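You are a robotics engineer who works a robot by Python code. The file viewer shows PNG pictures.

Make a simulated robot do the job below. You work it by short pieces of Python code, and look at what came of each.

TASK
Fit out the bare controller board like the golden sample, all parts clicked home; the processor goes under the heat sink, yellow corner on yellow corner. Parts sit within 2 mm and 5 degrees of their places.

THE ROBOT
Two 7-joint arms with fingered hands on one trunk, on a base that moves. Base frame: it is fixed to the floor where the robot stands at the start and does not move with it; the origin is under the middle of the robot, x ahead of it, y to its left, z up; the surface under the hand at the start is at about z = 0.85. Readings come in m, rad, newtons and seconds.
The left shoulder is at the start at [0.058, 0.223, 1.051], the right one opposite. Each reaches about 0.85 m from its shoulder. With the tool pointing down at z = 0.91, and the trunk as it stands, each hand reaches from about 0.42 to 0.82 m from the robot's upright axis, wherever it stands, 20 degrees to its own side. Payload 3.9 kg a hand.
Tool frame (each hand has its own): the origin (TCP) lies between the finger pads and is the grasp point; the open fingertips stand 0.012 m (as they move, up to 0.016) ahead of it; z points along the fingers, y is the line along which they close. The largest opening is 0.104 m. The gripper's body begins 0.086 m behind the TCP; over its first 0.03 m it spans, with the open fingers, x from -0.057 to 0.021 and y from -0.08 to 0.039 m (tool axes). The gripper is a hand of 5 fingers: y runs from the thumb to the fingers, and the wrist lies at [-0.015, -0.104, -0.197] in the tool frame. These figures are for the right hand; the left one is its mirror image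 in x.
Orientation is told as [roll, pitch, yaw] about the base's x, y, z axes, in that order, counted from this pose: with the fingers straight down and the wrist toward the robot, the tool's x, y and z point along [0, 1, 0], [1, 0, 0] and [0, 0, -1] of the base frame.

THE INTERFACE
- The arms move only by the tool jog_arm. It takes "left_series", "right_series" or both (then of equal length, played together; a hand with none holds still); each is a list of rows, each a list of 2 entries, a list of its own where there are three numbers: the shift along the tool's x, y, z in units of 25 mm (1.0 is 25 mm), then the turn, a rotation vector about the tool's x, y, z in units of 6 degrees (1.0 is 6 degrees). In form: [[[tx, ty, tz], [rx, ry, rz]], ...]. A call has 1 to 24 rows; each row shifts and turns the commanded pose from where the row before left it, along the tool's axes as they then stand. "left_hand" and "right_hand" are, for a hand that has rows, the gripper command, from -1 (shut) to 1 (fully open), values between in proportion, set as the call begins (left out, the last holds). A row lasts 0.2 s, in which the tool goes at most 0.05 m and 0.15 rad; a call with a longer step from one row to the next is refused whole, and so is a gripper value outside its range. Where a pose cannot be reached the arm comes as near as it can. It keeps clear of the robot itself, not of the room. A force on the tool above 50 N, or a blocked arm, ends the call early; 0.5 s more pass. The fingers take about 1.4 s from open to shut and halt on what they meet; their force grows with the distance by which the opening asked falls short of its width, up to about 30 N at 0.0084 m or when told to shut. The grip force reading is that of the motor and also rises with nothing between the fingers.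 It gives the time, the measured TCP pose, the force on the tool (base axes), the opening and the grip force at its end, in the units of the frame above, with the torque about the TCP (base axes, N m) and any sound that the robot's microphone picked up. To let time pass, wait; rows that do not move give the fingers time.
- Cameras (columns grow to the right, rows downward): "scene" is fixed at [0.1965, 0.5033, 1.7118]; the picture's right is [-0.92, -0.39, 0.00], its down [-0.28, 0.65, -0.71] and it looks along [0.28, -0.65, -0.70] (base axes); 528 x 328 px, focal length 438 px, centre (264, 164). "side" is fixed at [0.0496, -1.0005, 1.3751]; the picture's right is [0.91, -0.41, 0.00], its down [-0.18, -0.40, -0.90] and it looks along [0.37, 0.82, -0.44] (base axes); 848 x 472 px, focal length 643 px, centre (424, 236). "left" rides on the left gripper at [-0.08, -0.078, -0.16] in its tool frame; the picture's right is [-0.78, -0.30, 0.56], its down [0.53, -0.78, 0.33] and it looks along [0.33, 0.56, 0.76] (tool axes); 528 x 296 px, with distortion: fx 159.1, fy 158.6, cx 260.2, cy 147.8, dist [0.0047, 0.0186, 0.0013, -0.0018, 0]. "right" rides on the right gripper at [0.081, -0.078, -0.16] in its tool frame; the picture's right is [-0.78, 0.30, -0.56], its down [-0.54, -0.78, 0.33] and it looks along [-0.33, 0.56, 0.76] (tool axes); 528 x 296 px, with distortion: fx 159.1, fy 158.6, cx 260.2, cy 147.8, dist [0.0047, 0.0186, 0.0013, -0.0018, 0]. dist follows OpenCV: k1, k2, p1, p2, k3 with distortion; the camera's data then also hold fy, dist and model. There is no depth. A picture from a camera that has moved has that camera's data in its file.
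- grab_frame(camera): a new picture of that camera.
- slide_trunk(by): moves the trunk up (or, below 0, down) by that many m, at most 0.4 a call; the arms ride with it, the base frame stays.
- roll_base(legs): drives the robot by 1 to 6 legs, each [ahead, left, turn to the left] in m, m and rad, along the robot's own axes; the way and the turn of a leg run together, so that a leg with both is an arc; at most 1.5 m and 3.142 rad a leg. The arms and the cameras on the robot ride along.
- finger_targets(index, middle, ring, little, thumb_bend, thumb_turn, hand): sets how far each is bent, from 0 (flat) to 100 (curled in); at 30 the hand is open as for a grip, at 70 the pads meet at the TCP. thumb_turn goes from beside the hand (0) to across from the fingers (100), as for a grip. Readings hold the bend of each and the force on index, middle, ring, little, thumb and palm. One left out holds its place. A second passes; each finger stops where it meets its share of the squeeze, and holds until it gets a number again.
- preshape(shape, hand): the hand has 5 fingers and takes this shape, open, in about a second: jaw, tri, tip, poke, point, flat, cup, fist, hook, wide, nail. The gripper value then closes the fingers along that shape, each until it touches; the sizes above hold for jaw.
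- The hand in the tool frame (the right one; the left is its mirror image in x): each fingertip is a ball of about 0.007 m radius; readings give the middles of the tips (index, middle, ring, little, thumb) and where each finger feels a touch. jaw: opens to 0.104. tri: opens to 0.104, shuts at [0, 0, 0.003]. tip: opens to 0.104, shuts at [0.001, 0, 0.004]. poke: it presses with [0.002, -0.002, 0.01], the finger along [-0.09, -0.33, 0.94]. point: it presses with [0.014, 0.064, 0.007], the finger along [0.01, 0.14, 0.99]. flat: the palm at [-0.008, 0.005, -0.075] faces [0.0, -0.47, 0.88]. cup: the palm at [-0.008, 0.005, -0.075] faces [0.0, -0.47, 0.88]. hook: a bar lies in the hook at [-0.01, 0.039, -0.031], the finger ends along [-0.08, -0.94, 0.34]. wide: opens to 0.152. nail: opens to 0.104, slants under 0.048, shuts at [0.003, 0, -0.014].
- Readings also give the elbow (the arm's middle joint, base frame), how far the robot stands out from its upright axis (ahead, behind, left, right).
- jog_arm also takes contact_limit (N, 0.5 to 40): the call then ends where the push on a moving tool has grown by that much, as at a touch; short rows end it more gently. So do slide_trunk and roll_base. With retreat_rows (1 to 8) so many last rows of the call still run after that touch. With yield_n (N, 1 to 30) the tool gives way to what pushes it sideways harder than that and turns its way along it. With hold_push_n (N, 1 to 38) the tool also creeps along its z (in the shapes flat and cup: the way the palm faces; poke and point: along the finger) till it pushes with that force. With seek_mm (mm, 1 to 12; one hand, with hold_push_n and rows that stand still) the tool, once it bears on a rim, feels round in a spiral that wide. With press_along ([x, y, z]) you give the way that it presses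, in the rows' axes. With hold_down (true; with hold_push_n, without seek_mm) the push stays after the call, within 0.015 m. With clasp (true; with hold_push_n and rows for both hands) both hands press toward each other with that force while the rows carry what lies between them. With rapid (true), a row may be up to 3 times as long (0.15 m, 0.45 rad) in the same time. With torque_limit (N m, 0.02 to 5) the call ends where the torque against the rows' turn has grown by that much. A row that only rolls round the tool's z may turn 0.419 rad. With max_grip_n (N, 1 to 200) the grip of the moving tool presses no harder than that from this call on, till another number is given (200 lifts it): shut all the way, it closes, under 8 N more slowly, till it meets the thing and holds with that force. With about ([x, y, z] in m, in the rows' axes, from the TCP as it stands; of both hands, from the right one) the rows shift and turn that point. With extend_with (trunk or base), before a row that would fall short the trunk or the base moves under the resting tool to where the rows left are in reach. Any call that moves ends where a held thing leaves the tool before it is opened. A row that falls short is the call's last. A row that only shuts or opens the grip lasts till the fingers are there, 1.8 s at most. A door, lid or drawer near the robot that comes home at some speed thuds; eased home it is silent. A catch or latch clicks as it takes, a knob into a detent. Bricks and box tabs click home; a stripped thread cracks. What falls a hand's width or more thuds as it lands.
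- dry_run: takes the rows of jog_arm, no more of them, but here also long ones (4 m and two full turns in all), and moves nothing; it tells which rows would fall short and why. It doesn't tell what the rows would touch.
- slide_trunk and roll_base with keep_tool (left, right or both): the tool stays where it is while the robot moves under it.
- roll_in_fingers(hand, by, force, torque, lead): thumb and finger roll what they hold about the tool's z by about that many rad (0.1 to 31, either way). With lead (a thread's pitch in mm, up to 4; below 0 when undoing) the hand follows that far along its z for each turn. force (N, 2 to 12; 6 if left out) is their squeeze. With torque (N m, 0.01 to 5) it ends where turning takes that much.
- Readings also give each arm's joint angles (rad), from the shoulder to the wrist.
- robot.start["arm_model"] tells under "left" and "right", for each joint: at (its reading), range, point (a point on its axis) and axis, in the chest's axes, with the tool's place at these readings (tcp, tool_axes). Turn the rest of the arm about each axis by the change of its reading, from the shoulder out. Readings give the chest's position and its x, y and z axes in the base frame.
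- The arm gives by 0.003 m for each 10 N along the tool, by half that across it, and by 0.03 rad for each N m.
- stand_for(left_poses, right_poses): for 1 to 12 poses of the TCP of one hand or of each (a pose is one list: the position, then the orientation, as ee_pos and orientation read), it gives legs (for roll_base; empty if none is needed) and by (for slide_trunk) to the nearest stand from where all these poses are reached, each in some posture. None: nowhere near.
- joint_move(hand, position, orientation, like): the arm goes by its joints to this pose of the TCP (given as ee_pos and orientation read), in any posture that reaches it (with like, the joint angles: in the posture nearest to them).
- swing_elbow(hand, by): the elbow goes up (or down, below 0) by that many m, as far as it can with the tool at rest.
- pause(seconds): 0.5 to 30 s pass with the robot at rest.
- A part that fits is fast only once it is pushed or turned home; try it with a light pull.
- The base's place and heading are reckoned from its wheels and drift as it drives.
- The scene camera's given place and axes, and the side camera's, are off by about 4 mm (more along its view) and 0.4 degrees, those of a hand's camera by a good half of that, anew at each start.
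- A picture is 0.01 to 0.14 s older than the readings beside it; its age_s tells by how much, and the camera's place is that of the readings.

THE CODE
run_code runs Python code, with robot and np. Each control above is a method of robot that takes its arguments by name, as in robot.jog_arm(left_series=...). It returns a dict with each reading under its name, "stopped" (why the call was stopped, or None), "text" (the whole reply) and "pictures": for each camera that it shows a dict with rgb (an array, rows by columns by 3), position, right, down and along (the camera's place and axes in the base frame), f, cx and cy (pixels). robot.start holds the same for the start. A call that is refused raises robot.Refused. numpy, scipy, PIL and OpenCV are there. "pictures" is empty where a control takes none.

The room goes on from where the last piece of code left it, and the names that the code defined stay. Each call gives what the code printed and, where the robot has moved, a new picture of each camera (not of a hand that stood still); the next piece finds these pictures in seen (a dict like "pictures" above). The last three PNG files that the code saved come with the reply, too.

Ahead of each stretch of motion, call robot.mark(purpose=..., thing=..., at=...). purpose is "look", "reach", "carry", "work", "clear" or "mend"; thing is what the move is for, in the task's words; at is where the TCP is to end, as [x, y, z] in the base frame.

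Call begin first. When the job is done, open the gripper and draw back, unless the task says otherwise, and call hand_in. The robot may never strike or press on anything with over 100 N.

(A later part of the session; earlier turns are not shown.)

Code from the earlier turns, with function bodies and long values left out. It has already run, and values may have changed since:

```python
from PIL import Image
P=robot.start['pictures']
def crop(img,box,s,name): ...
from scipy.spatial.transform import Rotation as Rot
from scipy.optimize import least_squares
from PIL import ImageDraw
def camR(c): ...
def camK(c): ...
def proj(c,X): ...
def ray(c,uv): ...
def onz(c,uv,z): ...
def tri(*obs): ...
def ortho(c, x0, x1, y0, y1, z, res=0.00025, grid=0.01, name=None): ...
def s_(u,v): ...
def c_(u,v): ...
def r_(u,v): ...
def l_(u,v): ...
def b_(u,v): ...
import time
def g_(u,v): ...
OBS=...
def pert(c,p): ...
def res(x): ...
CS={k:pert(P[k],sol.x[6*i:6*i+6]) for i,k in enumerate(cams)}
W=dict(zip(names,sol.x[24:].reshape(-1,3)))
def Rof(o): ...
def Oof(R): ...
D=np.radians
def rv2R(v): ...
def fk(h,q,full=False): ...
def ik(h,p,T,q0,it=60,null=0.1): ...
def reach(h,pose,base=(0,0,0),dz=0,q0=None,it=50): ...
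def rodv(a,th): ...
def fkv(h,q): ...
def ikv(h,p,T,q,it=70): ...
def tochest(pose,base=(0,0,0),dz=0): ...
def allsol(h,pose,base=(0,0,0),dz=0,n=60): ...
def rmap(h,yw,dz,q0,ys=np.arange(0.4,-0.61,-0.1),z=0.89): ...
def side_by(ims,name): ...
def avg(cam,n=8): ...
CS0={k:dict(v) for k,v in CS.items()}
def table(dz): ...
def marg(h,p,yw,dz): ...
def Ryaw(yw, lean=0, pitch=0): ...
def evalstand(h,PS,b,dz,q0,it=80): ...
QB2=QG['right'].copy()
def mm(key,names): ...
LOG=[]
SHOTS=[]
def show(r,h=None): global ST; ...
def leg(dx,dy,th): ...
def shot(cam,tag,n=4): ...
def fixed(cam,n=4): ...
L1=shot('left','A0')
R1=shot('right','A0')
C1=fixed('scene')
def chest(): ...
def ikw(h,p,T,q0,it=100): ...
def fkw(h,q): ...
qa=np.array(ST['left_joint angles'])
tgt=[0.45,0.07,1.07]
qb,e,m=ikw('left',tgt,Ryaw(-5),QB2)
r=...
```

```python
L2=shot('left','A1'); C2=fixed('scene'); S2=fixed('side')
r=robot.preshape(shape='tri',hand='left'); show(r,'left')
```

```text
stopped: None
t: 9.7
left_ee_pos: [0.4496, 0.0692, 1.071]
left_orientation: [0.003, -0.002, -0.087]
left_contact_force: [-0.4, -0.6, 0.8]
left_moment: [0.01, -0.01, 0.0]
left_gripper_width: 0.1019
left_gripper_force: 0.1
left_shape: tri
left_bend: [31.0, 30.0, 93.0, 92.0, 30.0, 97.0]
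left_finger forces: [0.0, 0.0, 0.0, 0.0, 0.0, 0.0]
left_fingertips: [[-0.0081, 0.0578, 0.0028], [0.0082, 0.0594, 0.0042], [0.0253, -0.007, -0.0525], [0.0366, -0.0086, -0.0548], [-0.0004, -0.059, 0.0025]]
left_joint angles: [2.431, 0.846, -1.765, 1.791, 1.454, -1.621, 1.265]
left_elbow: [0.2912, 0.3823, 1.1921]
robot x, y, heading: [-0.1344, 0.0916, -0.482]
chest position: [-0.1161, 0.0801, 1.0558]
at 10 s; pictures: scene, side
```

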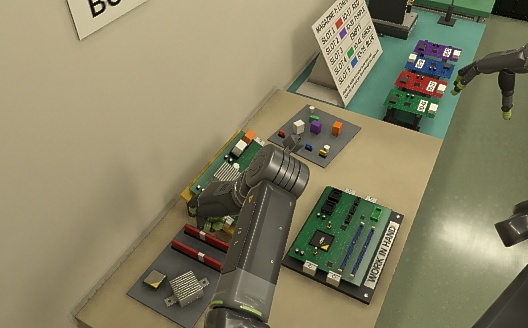

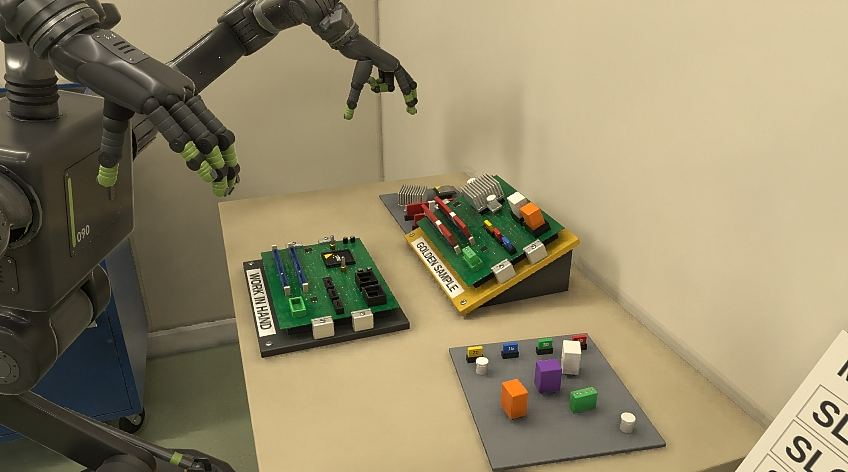

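```python
from scipy.spatial.transform import Slerp
from scipy.ndimage import gaussian_filter1d
CMD={}
def meas(h): return np.array(ST[h+'_ee_pos']),Rof(ST[h+'_orientation'])
def gval(w): return float(np.clip(2*w/0.104-1,-1,1))
def mkrows(p0,R0_,wps,v=0.035,w=0.12,n=None,blend=0.02,ease=True):
    # wps: list of (p,R or None); dense polyline, rounded corners, eased timing
    ps=[np.array(p0,float)]; Rs=[R0_]
    for p,R in wps: ps.append(np.array(p,float)); Rs.append(Rs[-1] if R is None else R)
    cost=[max(np.linalg.norm(ps[i+1]-ps[i])/v,Rot.from_matrix(Rs[i].T@Rs[i+1]).magnitude()/w,1e-6) for i in range(len(ps)-1)]
    s=np.r_[0,np.cumsum(cost)]; tot=s[-1]
    N=2000; u=np.linspace(0,tot,N)
    Pd=np.stack([np.interp(u,s,np.array(ps)[:,k]) for k in range(3)],1)
    if len(ps)>2 and blend>0:
        sg=min(blend/v/2,min(cost[0],cost[-1])/2.5)/tot*N; pad=int(4*sg)+2
        ext=np.vstack([2*Pd[0]-Pd[pad:0:-1],Pd,2*Pd[-1]-Pd[-2:-pad-2:-1]])
        Pd=gaussian_filter1d(ext,sg,axis=0)[pad:-pad]
    sl=Slerp(s,Rot.from_matrix(np.array(Rs)))
    if n is None: n=int(np.ceil(tot))+(2 if ease and tot>1.5 else 0)
    n=max(1,min(n,24))
    wt=np.ones(n)
    if ease and n>=4: wt[0]=0.4; wt[-1]=0.3; wt[-2]=0.7; wt[1]=0.85
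    ui=np.minimum(np.cumsum(wt)/wt.sum()*tot,tot)
    rows=[]; p=ps[0]; R=Rs[0]
    for x in ui:
        pn=np.array([np.interp(x,u,Pd[:,k]) for k in range(3)]); Rn=sl(x).as_matrix()
        rows.append([(R.T@(pn-p)/0.025).tolist(),(Rot.from_matrix(R.T@Rn).as_rotvec()/D(6)).tolist()]); p,R=pn,Rn
    return rows,(p,R)
ZERO=[[0,0,0],[0,0,0]]
def go(h,wps,grip=None,v=0.035,w=0.12,n=None,still=0,start=None,blend=0.02,ease=True,dry=False,**kw):
    p0,R0_=start or meas(h)
    rows,end=mkrows(p0,R0_,wps,v,w,n,blend,ease); rows+=[ZERO]*still
    if dry:
        print(robot.dry_run(**{h+'_series':rows})['text']); return
    if grip is not None: kw[h+'_hand']=grip
    r=robot.jog_arm(**{h+'_series':rows},**kw); CMD[h]=end; brief(r,h)
    p,R=meas(h); print('  miss mm',np.round((p-end[0])*1000,1),'deg',np.round(np.degrees(Rot.from_matrix(R@end[1].T).as_rotvec()),2),'rows',len(rows))
    return r
def brief(r,h):
    global ST
    ST={**ST,**r}; LOG.append({k:v for k,v in r.items() if k!='pictures'})
    out=[]
    for ln in r['text'].split('\n'):
        k=ln.split(':')[0]
        if k.startswith('right_' if h=='left' else 'left_'): continue
        if k in('stands out','chest axes','trunk travel left (down, up)','robot x, y, heading','chest position') or k.endswith(('_shape','_elbow')): continue
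        out.append(ln.replace(h+'_',''))
    print('stopped:',r['stopped'],'|',' | '.join(out))
tgt=[0.608,0.130,0.935]
go('left',[([0.58,0.125,0.99],Ryaw(-4)),(tgt,None)],dry=True)
robot.mark(purpose='reach',thing='processor',at=tgt)
r=go('left',[([0.585,0.125,0.99],Ryaw(-4)),(tgt,None)],grip=gval(0.056))
L3=shot('left','A2'); C3=fixed('scene'); S3=fixed('side')
crop(L3['rgb'],(170,90,370,280),6,'a.png'); crop(S3['rgb'],(350,60,530,230),7,'b.png')
```

```text
every row is in reach
left fingertips at the last pose, as now bent (base frame): [[0.665, 0.118, 0.93], [0.668, 0.135, 0.929], [0.603, 0.156, 0.985], [0.602, 0.167, 0.988], [0.549, 0.134, 0.932]]
stopped: None | t: 12.5 | ee_pos: [0.6083, 0.1309, 0.9348] | orientation: [0.001, 0.003, -0.07] | contact_force: [-0.4, -0.6, 0.1] | moment: [-0.02, -0.03, 0.0] | gripper_width: 0.0549 | gripper_force: 0.0 | bend: [48.0, 49.0, 95.0, 96.0, 49.0, 100.0] | finger forces: [0.0, 0.0, 0.0, 0.1, 0.0, 0.0] | fingertips: [[-0.0093, 0.0351, 0.0037], [0.0097, 0.0345, 0.0033], [0.025, -0.0068, -0.055], [0.0358, -0.008, -0.0623], [-0.0006, -0.0356, 0.0029]] | joint angles: [2.122, 0.923, -1.887, 1.429, 1.276, -1.203, 0.979] | left joints allow a turn about the tool's z of: [1.571, -1.571]
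  miss mm [ 0.3  0.9 -0.2] deg [ 0.07  0.17 -0.01] rows 9
at 13 s; pictures: scene, left, side, a.png, b.png
```

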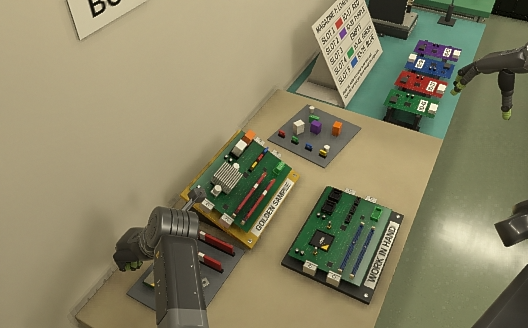

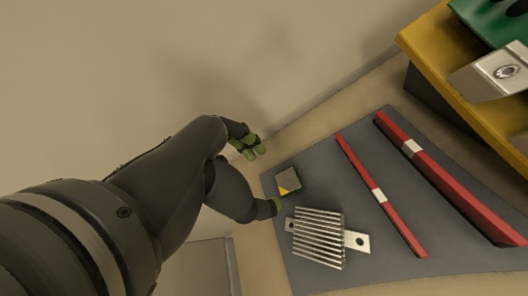

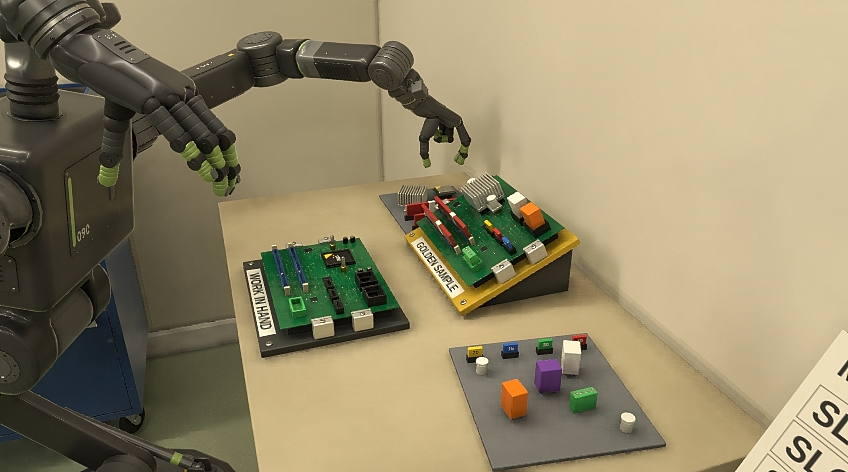

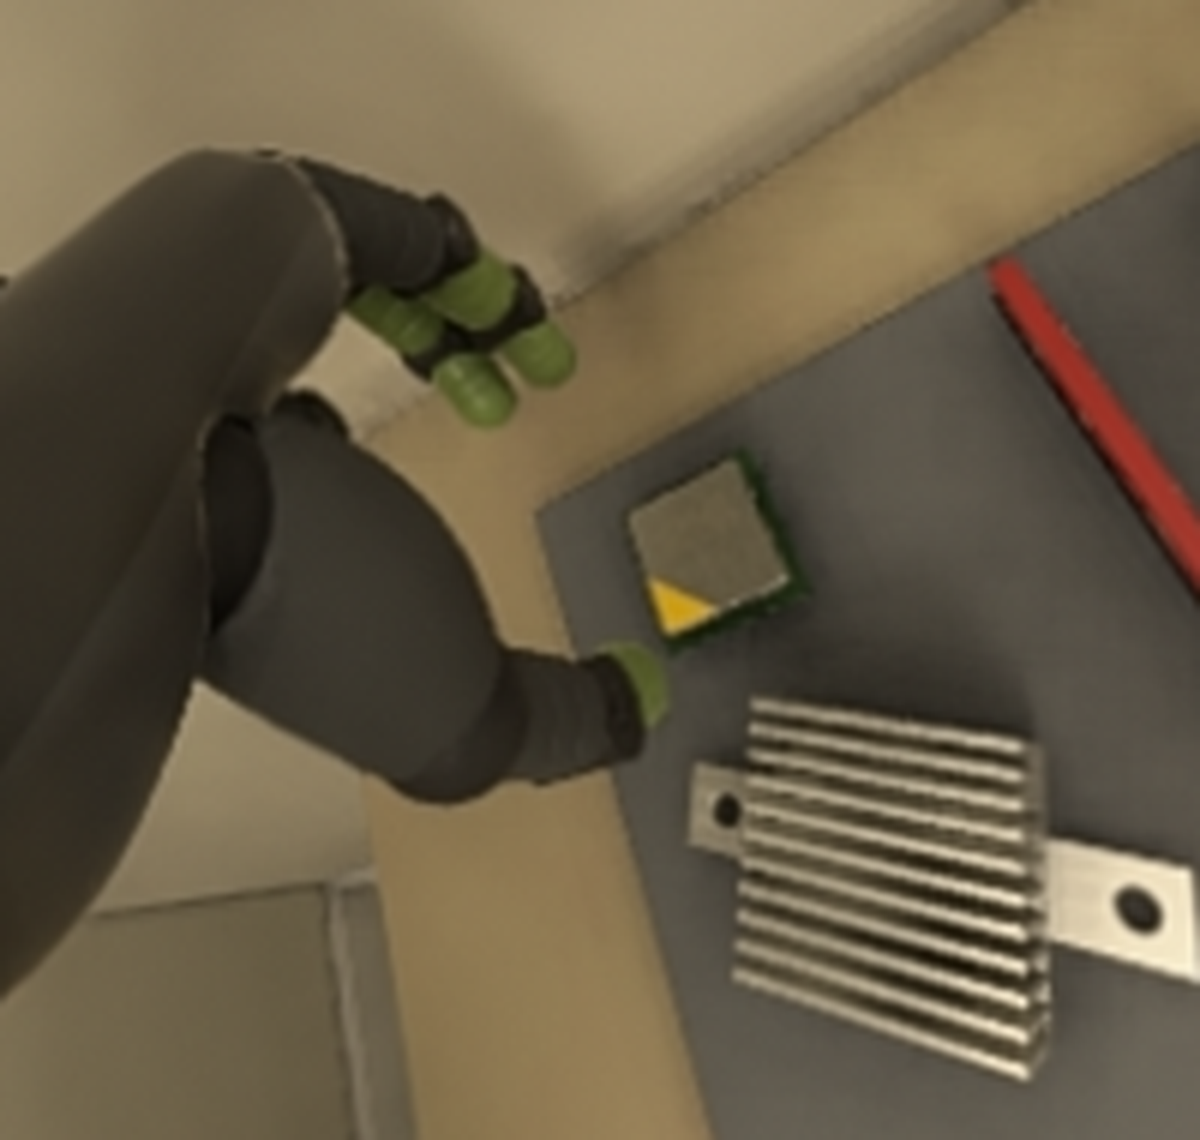

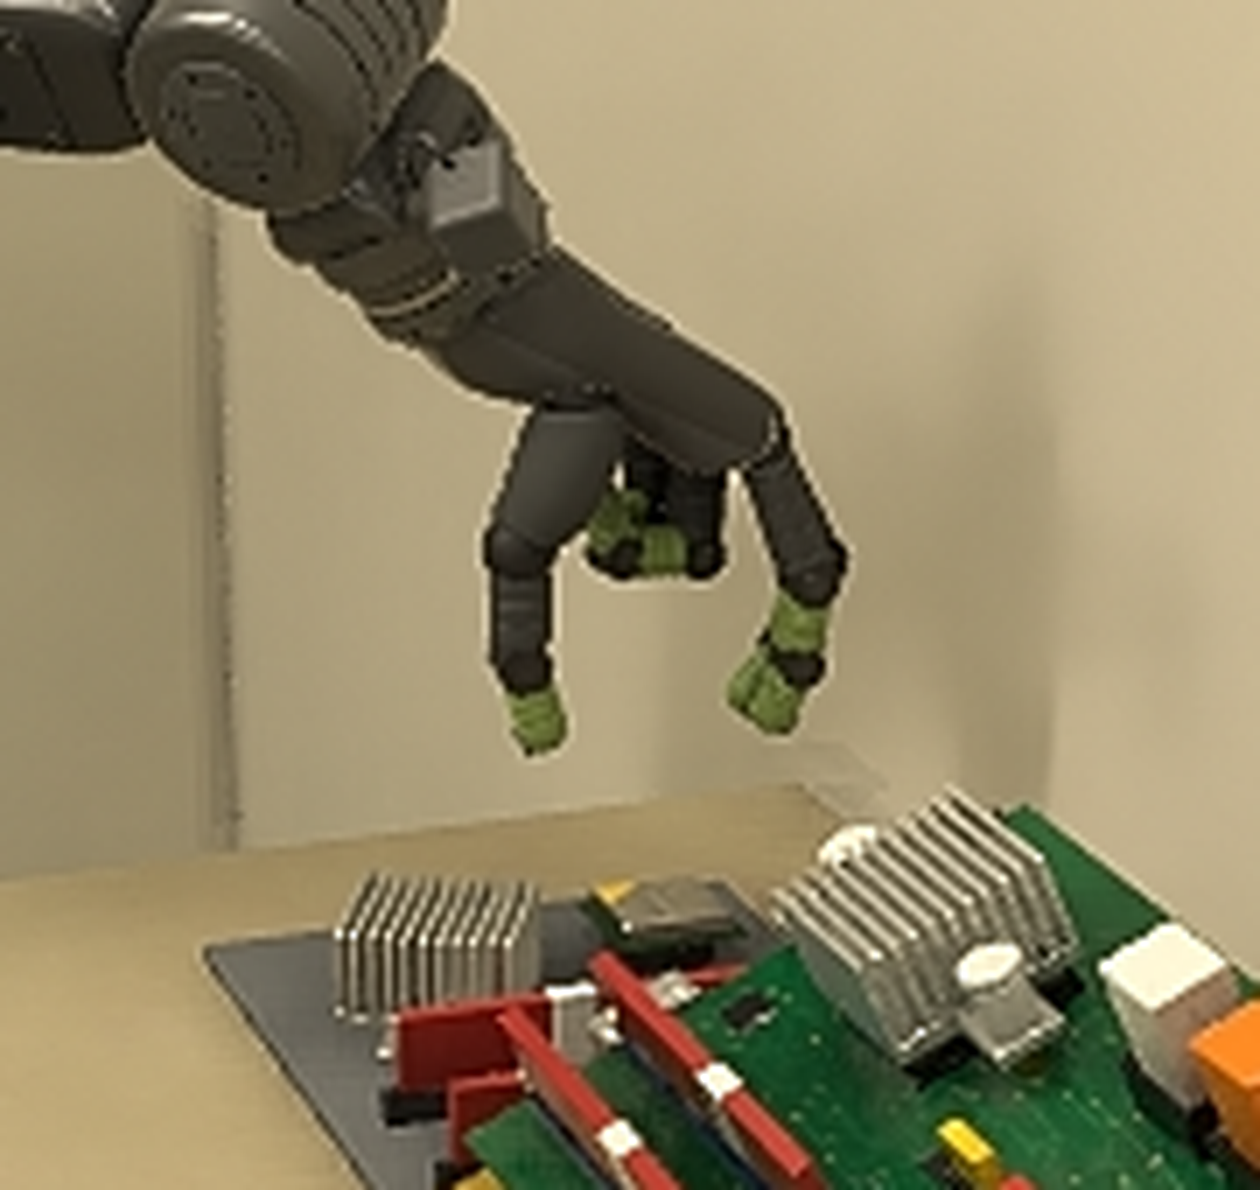

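```python
def zoom(c,box,s,name=None,pts=None,segs=None,ticks=10,gain=1.0,gamma=1.0):
    rgb=c['rgb']
    if gain!=1 or gamma!=1: rgb=np.clip(255*(rgb/255.*gain)**gamma,0,255).astype(np.uint8)
    im=Image.fromarray(rgb).crop(box); im=im.resize((im.width*s,im.height*s),Image.BICUBIC); d=ImageDraw.Draw(im,'RGBA')
    f=lambda uv:((uv[0]-box[0])*s,(uv[1]-box[1])*s)
    for n,X in (pts or {}).items():
        u,v=f(proj(c,X)); d.line([(u-4,v),(u+4,v)],fill=(255,0,255,255)); d.line([(u,v-4),(u,v+4)],fill=(255,0,255,255)); d.text((u+5,v+3),str(n),fill=(0,255,255,220))
    for sg in (segs or []):
        a,b=np.array(sg[0]),np.array(sg[1]); uv=proj(c,a+np.linspace(0,1,8)[:,None]*(b-a))
        d.line([f(x) for x in uv],fill=sg[2] if len(sg)>2 else (255,0,255,170))
    if name: im.save(name)
    return im
def tips(h,st=None):
    st=st or ST; p=np.array(st[h+'_ee_pos']); R=Rof(st[h+'_orientation'])
    return {n:p+R@np.array(t) for n,t in zip('imrlt',st[h+'_fingertips'])}
L3['tips']=tips('left'); 
zoom(L3,(220,100,440,296),6,'a.png',pts={**W,**L3['tips']})
zoom(L2,(240,0,528,260),5,'b.png',pts=W)
zoom(S3,(390,120,490,220),12,'c.png',pts={**W,**L3['tips']})
```

```text
at 13 s; pictures: a.png, b.png, c.png
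```

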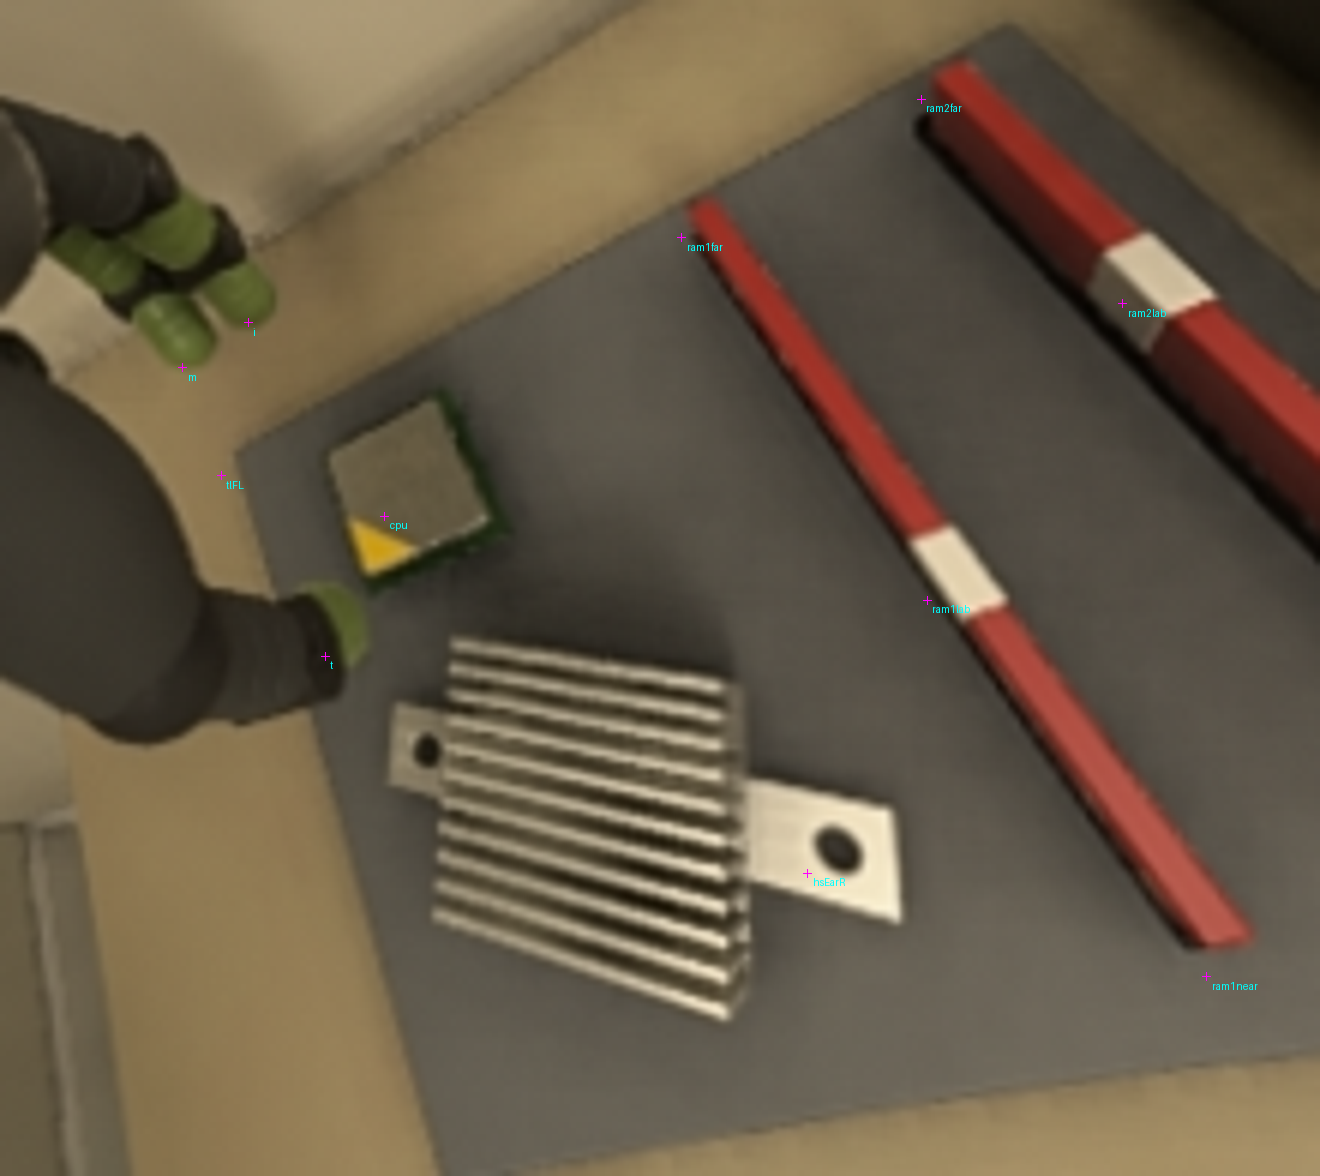

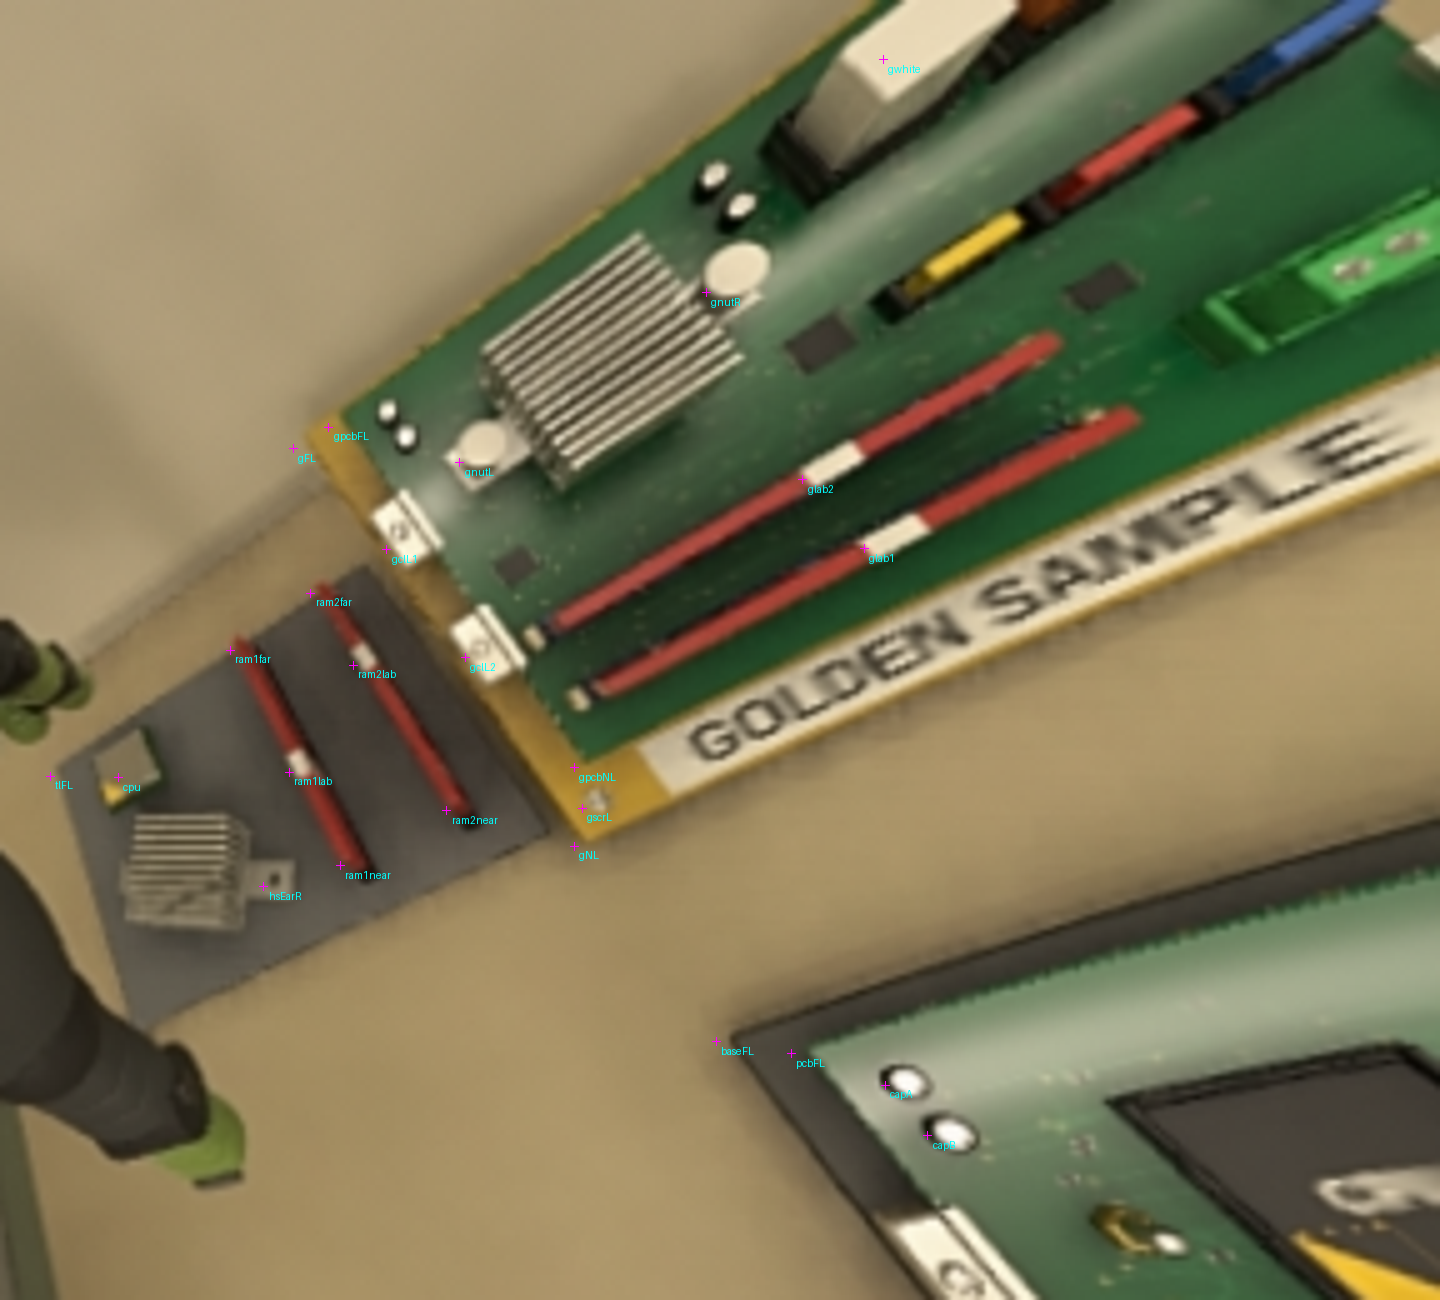

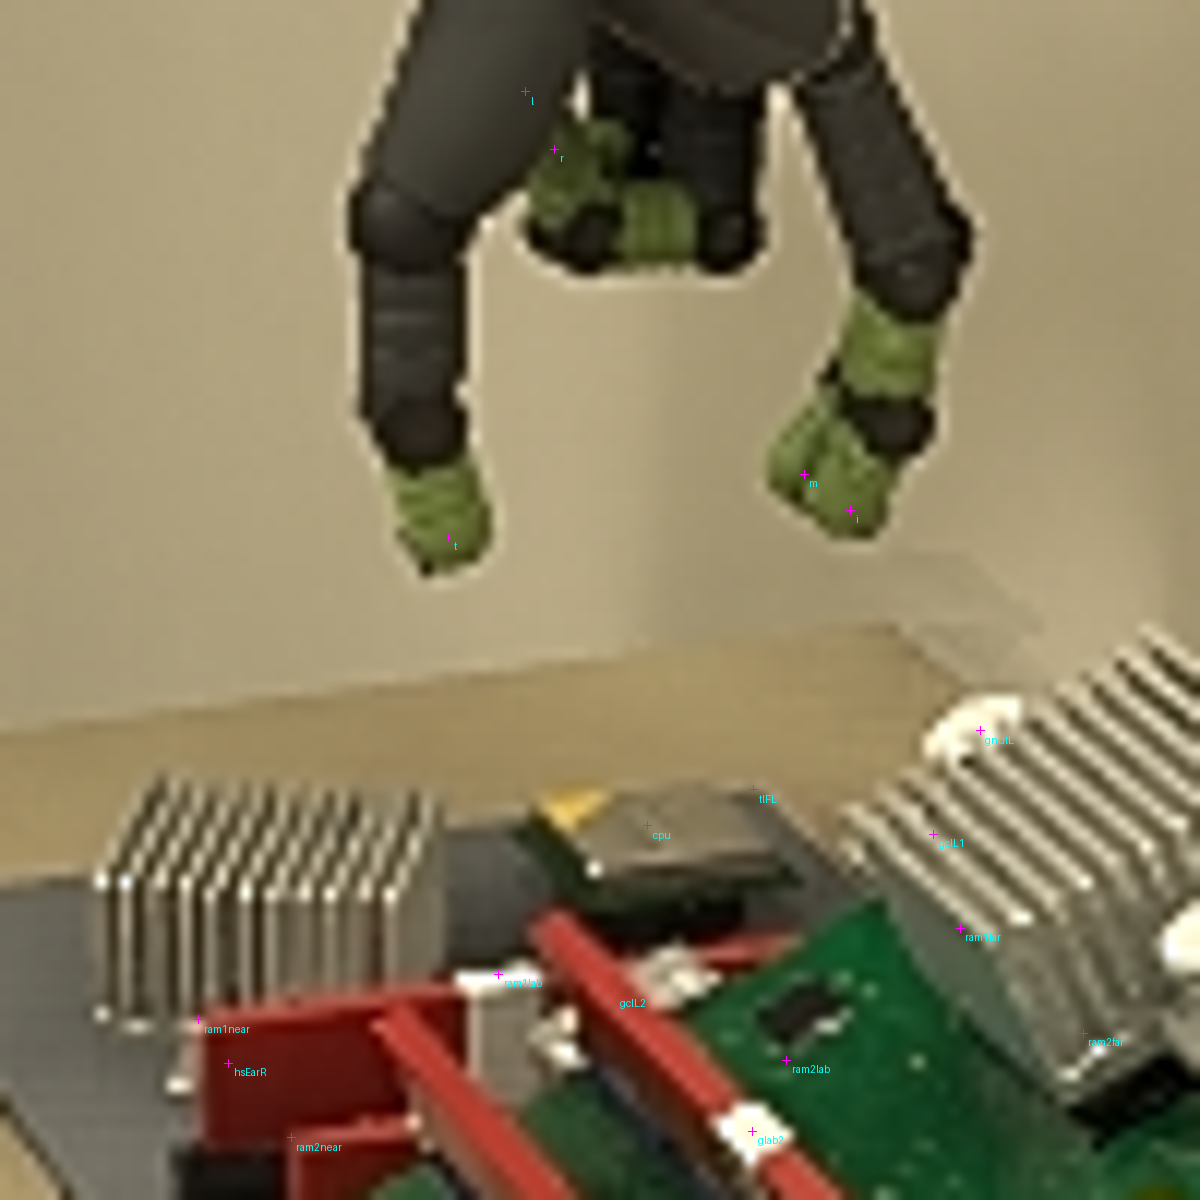

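```python
PICS={}
def addpic(name,c,cam,stand,st=None):
    d=dict(c); d['cam']=cam; d['stand']=stand
    if st is not None and cam in('left','right'):
        d['tcp']=np.array(st[cam+'_ee_pos']); d['ori']=np.array(st[cam+'_orientation'])
    PICS[name]=d
addpic('side',{**P['side'],'rgb':CS0['side']['rgb']},'side',None); addpic('scene',{**P['scene'],'rgb':CS0['scene']['rgb']},'scene',None)
addpic('left',{**P['left'],'rgb':CS0['left']['rgb']},'left',0,robot.start); addpic('right',{**P['right'],'rgb':CS0['right']['rgb']},'right',0,robot.start)
for n,c in (('L1',L1),('L2',L2),('L3',L3)): addpic(n,c,'left',1)
addpic('R1',R1,'right',1)
for n,c in PICS.items():
    if c['cam'] in('left','right'):
        T=Rof(c['ori']); print(n,T.T@(c['position']-c['tcp']),(camR(c)@T).ravel())
def pick(pic,box,s,**kw):
    for n,(u,v) in kw.items(): OBS.setdefault(n,{})[pic]=(box[0]+u/s,box[1]+v/s)
pick('L3',(220,100),6,tlFL=(234,453),tlFR=(1011,22),cpu=(407,484),cpuFL=(328,458),cpuFR=(436,399),cpuNR=(491,519),cpuNL=(367,576),hsEarR=(838,850),hsEarL=(428,751),ram1lab=(960,569),ram1far=(700,200),ram1near=(1227,943),ram2lab=(1159,273),ram2far=(949,67),hsFL=(451,637),hsFR=(724,681),hsNR=(727,1021),hsNL=(433,918))
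pick('L2',(240,0),5,tlFL=(57,766),tlFR=(368,562),tlNR=(548,831),hsEarR=(274,878),ram1lab=(300,764),ram2lab=(364,657),gFL=(307,432),gNL=(590,838),gscrL=(597,800),gnutL=(482,445),gnutR=(738,268),glab1=(895,535),glab2=(832,462),gclL1=(399,531),gclL2=(479,647),gpcbNL=(587,759),gpcbFL=(343,413),baseFL=(731,1037),pcbFL=(810,1047),capA=(906,1082),capB=(950,1132),studL=(1170,1241),cpu=(127,767),hsFL=(134,815),hsNL=(126,918))
pick('L1',(200,30),5,tr1=(820,497),tr2=(584,344),tr3=(1196,179),tr4=(838,90),nut1=(861,375),nut2=(846,116),orange=(980,215),baseFR=(795,620),baseNR=(1381,939),baseFL=(486,975),scrNR=(1302,934),pcbNR=(1238,892),capA=(531,978),capB=(549,999),capC=(679,814),capD=(704,832),studR=(712,896),studL=(598,1024),gNR=(672,548),gNL=(398,876),gscrL=(395,850),gscrR=(640,549),glab1=(433,694),glab2=(398,664),gnutR=(327,579),gnutL=(247,682),gwhite=(347,484),gorange=(394,421),gFR=(404,364),clampR1=(915,692),clampR2=(1062,771))
pick('scene',(115,120),6,tlFL=(66,1043),tlNR=(783,783),hsEarL=(326,1086),hsEarR=(534,974),cpuFL=(174,963),cpuFR=(232,897),cpuNR=(307,931),cpuNL=(249,1005),ram1lab=(521,801),ram2lab=(529,675),ram1far=(343,720),ram2far=(423,627),ram1near=(634,866),ram2near=(706,764),gNL=(818,768),gscrL=(810,726),gnutL=(617,408),gnutR=(728,273),glab1=(900,434),glab2=(846,392),gclL1=(557,504),gclL2=(672,595),gwhite=(757,146),gorange=(812,86),gpcbNL=(795,675),gpcbFL=(446,410),gFL=(389,453),hsFL=(325,968),hsFR=(459,903),hsNR=(526,1012),hsNL=(386,1086))
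pick('side',(390,120),12,cpuNR=(594,868),hsNL=(163,778),hsNR=(100,882),hsFR=(392,892),hsFL=(428,792))
pick('side',(255,225),10,studL=(771,110),studR=(878,322))
TIPOBS=[]  # (pic, world point in that stand's reckoning, stand, uv)
def tipobs(pic,tp,stand,box,s,**kw):
    for n,(u,v) in kw.items(): TIPOBS.append((pic,tp[n],stand,(box[0]+u/s,box[1]+v/s)))
tipobs('L3',L3['tips'],1,(220,100),6,i=(245,297),m=(186,338),t=(333,618))
tipobs('side',L3['tips'],1,(390,120),12,t=(447,528),i=(850,500),m=(806,467))
CUR=1; PRIOR=[]
def build(x,name,idx):
    c=PICS[name]; cam=c['cam']; m=x[idx[cam]:idx[cam]+6]; R=camR(c); pos=c['position'].copy()
    if cam in('side','scene'):
        pos=pos+m[:3]; R=R@rv2R(m[3:]).T
    else:
        T=Rof(c['ori']); pos=pos+T@m[:3]; R=R@rv2R(T@m[3:]).T
        if name in idx:
            n=x[idx[name]:idx[name]+6]; Q=rv2R(n[3:]); pos=c['tcp']+Q@(pos-c['tcp'])+n[:3]; R=R@Q.T
        if c['stand']!=CUR:
            o=x[idx['st%d'%c['stand']]:][:3]; Q=rv2R([0,0,o[2]]); pos=Q@pos+[o[0],o[1],0]; R=R@Q.T
    d=dict(c); d['position']=pos; d['right'],d['down'],d['along']=R; return d
def BA(verbose=0.8):
    global W,CAM,XS,IDX
    idx={};n=0;sg=[]
    for cam,s in(('side',[0.004]*3+[0.007]*3),('scene',[0.004]*3+[0.007]*3),('left',[0.0025]*3+[0.006]*3),('right',[0.0025]*3+[0.006]*3)):
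        idx[cam]=n;n+=6;sg+=s
    for s in sorted({c['stand'] for c in PICS.values() if c['stand'] not in(None,CUR)}): idx['st%d'%s]=n;n+=3;sg+=[0.01,0.01,0.02]
    used={p for o in OBS.values() for p in o}
    for k,c in PICS.items():
        if c['cam'] in('left','right') and k in used and k not in idx: idx[k]=n;n+=6;sg+=[0.0003]*3+[0.0012]*3
    sg=np.array(sg); names=[k for k in OBS if len(OBS[k])>=2]; ni={k:i for i,k in enumerate(names)}
    X0=np.array([W[k] if k in W else tri(*[(PICS[p],uv) for p,uv in OBS[k].items()])[0] for k in names])
    byp={p:([ni[k] for k in names if p in OBS[k]],np.array([OBS[k][p] for k in names if p in OBS[k]])) for p in used}
    byp={p:v for p,v in byp.items() if len(v[0])}
    def tipw(x,pt,stand):
        if stand==CUR: return pt
        o=x[idx['st%d'%stand]:][:3]; return rv2R([0,0,o[2]])@pt+[o[0],o[1],0]
    def res(x):
        X=x[n:].reshape(-1,3); cs={p:build(x,p,idx) for p in set(byp)|{t[0] for t in TIPOBS}}; r=[x[:n]/sg]
        for p,(ii,uv) in byp.items(): r.append(((proj(cs[p],X[ii])-uv)/0.3).ravel())
        for p,pt,stand,uv in TIPOBS: r.append((proj(cs[p],tipw(x,pt,stand))-uv)/0.5)
        for f in PRIOR: r.append(np.atleast_1d(f({k:X[i] for k,i in ni.items()})))
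        return np.concatenate(r)
    sol=least_squares(res,np.r_[np.zeros(n),X0.ravel()],loss='soft_l1',x_scale=np.r_[sg,np.full(X0.size,0.001)],max_nfev=25)
    XS,IDX=sol.x,idx; W=dict(zip(names,sol.x[n:].reshape(-1,3))); CAM={p:build(XS,p,idx) for p in PICS}
    cov=np.linalg.inv(sol.jac.T@sol.jac); sd=np.sqrt(np.diag(cov))
    for k in idx: 
        l=3 if k.startswith('st') else 6
        if k in('side','scene','left','right') or l==3: print(k,np.round(XS[idx[k]:idx[k]+l]*1000,1),'+-',np.round(sd[idx[k]:idx[k]+l]*1000,1))
    for k in names:
        for p,uv in OBS[k].items():
            e=proj(CAM[p],W[k])-uv
            if np.abs(e).max()>verbose: print('  off',k,p,np.round(e,1))
    print('tips',[(p,np.round(proj(CAM[p],tipw(XS,pt,stand))-uv,1).tolist()) for p,pt,stand,uv in TIPOBS])
    print('rms',np.sqrt(np.mean(sol.fun**2)))
t0=time.time(); BA(); print(time.time()-t0)
for k in W:
    if not k.startswith('g'): print(k,W[k])
```

```text
left [-0.0798 -0.079  -0.1593] [-0.777  -0.296   0.5555  0.5346 -0.7762  0.3343  0.3322  0.5567  0.7614]
right [ 0.0814 -0.0771 -0.1593] [-0.7755  0.296  -0.5577 -0.5351 -0.7768  0.3319 -0.335   0.5558  0.7608]
L1 [-0.0795 -0.0757 -0.1592] [-0.777  -0.2941  0.5566  0.5335 -0.7771  0.334   0.3343  0.5564  0.7607]
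L2 [-0.0815 -0.0768 -0.1598] [-0.7769 -0.2941  0.5567  0.5328 -0.7782  0.3324  0.3354  0.5549  0.7613]
L3 [-0.0823 -0.0752 -0.1604] [-0.7773 -0.2967  0.5547  0.5343 -0.7769  0.3331  0.3321  0.5553  0.7624]
R1 [ 0.0788 -0.0769 -0.1583] [-0.7764  0.2963 -0.5562 -0.5338 -0.7783  0.3306 -0.3349  0.5536  0.7624]
side [-0.5  2.9  2.1 -2.  -0.1 -1.9] +- [2.6 3.  1.8 2.3 2.7 2.3]
scene [-1.1  6.5  4.3 -9.8 -1.6 -5.1] +- [2.6 2.6 2.3 2.4 2.6 2.4]
left [ 5.1 -0.5  2.8 -0.4 -1.  -7.4] +- [1.4 1.1 0.6 1.9 1.9 2.6]
right [ 2.8  2.6  0.  -6.6 -2.1 -1.1] +- [3.4 3.3 2.5 5.7 5.6 6.1]
st0 [-6.  -3.9 -4.1] +- [1.6 2.  2.3]
  off baseNL scene [0.9 0.1]
  off pcbFL scene [ 0.4 -0.9]
  off pcbFR scene [ 1.  -0.2]
  off pcbNR L1 [0.1 1.2]
  off clampR2 scene [-0.2 -1.5]
  off tr2 scene [-0.1 -0.8]
  off orange L1 [-1.4  0.1]
  off cpu L3 [-1.6  1. ]
  off gFR right [0.1 0.9]
  off gFL scene [ 0.6 -1.1]
  off gpcbNL right [-0.2  0.9]
  off cpuFL L3 [ 1.5 -0.1]
  off cpuFL scene [-0.5  3.1]
  off cpuFR L3 [ 1.8 -0.1]
  off cpuFR scene [-0.9  3.6]
  off cpuNL L3 [ 1.6 -0.1]
  off cpuNL scene [-0.9  2.6]
  off hsEarL scene [-0.2  3.1]
  off hsFL L2 [0.9 0.1]
  off hsFL side [ 1.8 -0.3]
  off hsFR side [0.2 0.8]
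  off hsNL side [-0.9 -0.1]
  off tlNR L2 [ 2.4 -0.2]
  off tlNR scene [-0.7  3.6]
  off studL L2 [1.  0.3]
tips [('L3', [2.5, -0.2]), ('L3', [1.1, 0.7]), ('L3', [1.1, 2.2]), ('side', [-0.3, -0.0]), ('side', [-0.4, 0.1]), ('side', [-0.6, -0.2])]
rms 1.569387030303449
15.436038970947266
scrNR [ 0.1568 -0.2576  0.8639]
scrNL [ 0.1794 -0.0154  0.8629]
baseNR [ 0.1439 -0.2688  0.8617]
baseNL [ 0.1692 -0.0035  0.8609]
baseFR [ 0.3508 -0.2884  0.8622]
baseFL [ 0.3758 -0.0222  0.8606]
pcbFL [ 0.3643 -0.0359  0.8819]
pcbFR [ 0.3438 -0.2735  0.8819]
pcbNR [ 0.1749 -0.2557  0.8818]
pcbNL [ 0.1972 -0.0199  0.8806]
studR [ 0.3019 -0.1404  0.9076]
capA [ 0.3492 -0.0472  0.892 ]
capB [ 0.3363 -0.0458  0.8911]
capC [ 0.3361 -0.1646  0.893 ]
capD [ 0.3223 -0.1637  0.8931]
clampR1 [ 0.2861 -0.2748  0.8875]
clampR2 [ 0.2304 -0.27    0.8891]
tr1 [ 0.3784 -0.3604  0.8577]
tr2 [ 0.5703 -0.4088  0.8577]
tr3 [ 0.3248 -0.5713  0.8572]
tr4 [ 0.5159 -0.62    0.8594]
nut1 [ 0.3926 -0.4247  0.876 ]
nut2 [ 0.4903 -0.5844  0.8774]
white [ 0.4948 -0.4701  0.897 ]
orange [ 0.3863 -0.5101  0.8993]
purple [ 0.4472 -0.4892  0.8971]
plug [ 0.4671 -0.5341  0.8832]
fY [ 0.3964 -0.399   0.8791]
fB [ 0.443  -0.4097  0.8784]
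fG [ 0.4892 -0.422   0.8792]
fR [ 0.536  -0.4337  0.8791]
cpu [0.6117 0.1301 0.8729]
ram1lab [0.5417 0.0443 0.8898]
ram2lab [ 0.5669 -0.0079  0.8905]
ram1far [0.6233 0.0354 0.8876]
ram1near [0.4918 0.0503 0.8871]
ram2far [ 0.6174 -0.014   0.8884]
ram2near [0.4859 0.0002 0.8881]
tlFL [0.6576 0.1782 0.8538]
hsEarR [0.5135 0.0902 0.861 ]
tlFR [ 0.6346 -0.0415  0.8535]
cpuFL [0.634  0.1455 0.86  ]
cpuFR [0.6335 0.112  0.8528]
cpuNR [0.5935 0.1135 0.8726]
cpuNL [0.6001 0.1493 0.8614]
hsEarL [0.5609 0.161  0.8491]
hsFL [0.5729 0.1306 0.8853]
hsFR [0.5429 0.0873 0.8854]
hsNR [0.5006 0.1173 0.8847]
hsNL [0.53   0.1607 0.8836]
tlNR [ 0.4696 -0.0263  0.8345]
studL [ 0.3096 -0.0594  0.9071]
at 13 s; pictures: none, as the robot has not moved
```

```python
for i in range(3):
    c=robot.grab_frame(camera='left')['pictures']['left']; print(c['position'],c['along'],c['age_s'])
print('seen',seen['left']['position'],'in reply',r['pictures']['left']['position'] if 'left' in r['pictures'] else None,'L3',L3['position'])
p,T=meas('left'); print('from tcp',p+T@[-0.08,-0.078,-0.16])
for e in LOG:
    c,R=np.array(e['chest position']),np.array(e['chest axes']).T
    for h in('left','right'):
        pp,TT=fk(h,e[h+'_joint angles']); print(h,np.round((c+R@pp-e[h+'_ee_pos'])*1000,1),np.round(Rot.from_matrix(R@TT@Rof(e[h+'_orientation']).T).as_rotvec()*1000,1),e[h+'_ee_pos'])
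print(robot.dry_run(left_series=[ZERO])['text'], tips('left'))
```

```text
[0.528  0.0539 1.0953] [ 0.575   0.2934 -0.7638] 0.045
[0.528  0.0539 1.0953] [ 0.575   0.2934 -0.7638] 0.045
[0.528  0.0539 1.0953] [ 0.575   0.2934 -0.7638] 0.045
seen [0.528  0.0539 1.0953] in reply None L3 [0.528  0.0539 1.0953]
from tcp [0.5254 0.0564 1.095 ]
left [0.4 1.3 1.8] [-2.2 -0.7  1.5] [0.345, -0.1375, 1.1927]
right [0.2 0.8 0.3] [-1.3  0.7 -0.6] [0.0576, -0.3748, 1.1587]
left [-0.5  2.   0.9] [-0.1  1.5  0.9] [0.4496, 0.0692, 1.071]
right [-0.   3.   4.1] [-3.   1.7  0.5] [0.0576, -0.3763, 1.1567]
left [-0.5  2.   1.9] [-1.1 -0.2  0.9] [0.4496, 0.0692, 1.071]
right [-0.1  3.   4.1] [-3.   1.7  0.5] [0.0576, -0.3763, 1.1567]
left [-0.1  1.1  2.8] [-3.6  1.1  1. ] [0.6083, 0.1309, 0.9348]
right [-0.4  2.4  2.6] [-0.3  2.7 -0.3] [0.0586, -0.3756, 1.1572]
every row is in reach
left fingertips at the last pose, as now bent (base frame): [[0.642, 0.119, 0.929], [0.644, 0.137, 0.929], [0.603, 0.156, 0.988], [0.603, 0.167, 0.995], [0.572, 0.133, 0.931]] {'i': array([0.6427, 0.1192, 0.931 ]), 'm': array([0.6434, 0.1382, 0.9314]), 'r': array([0.6034, 0.1562, 0.9898]), 'l': array([0.603 , 0.1671, 0.9972]), 't': array([0.5727, 0.1328, 0.932 ])}
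at 13 s; pictures: scene, side
```

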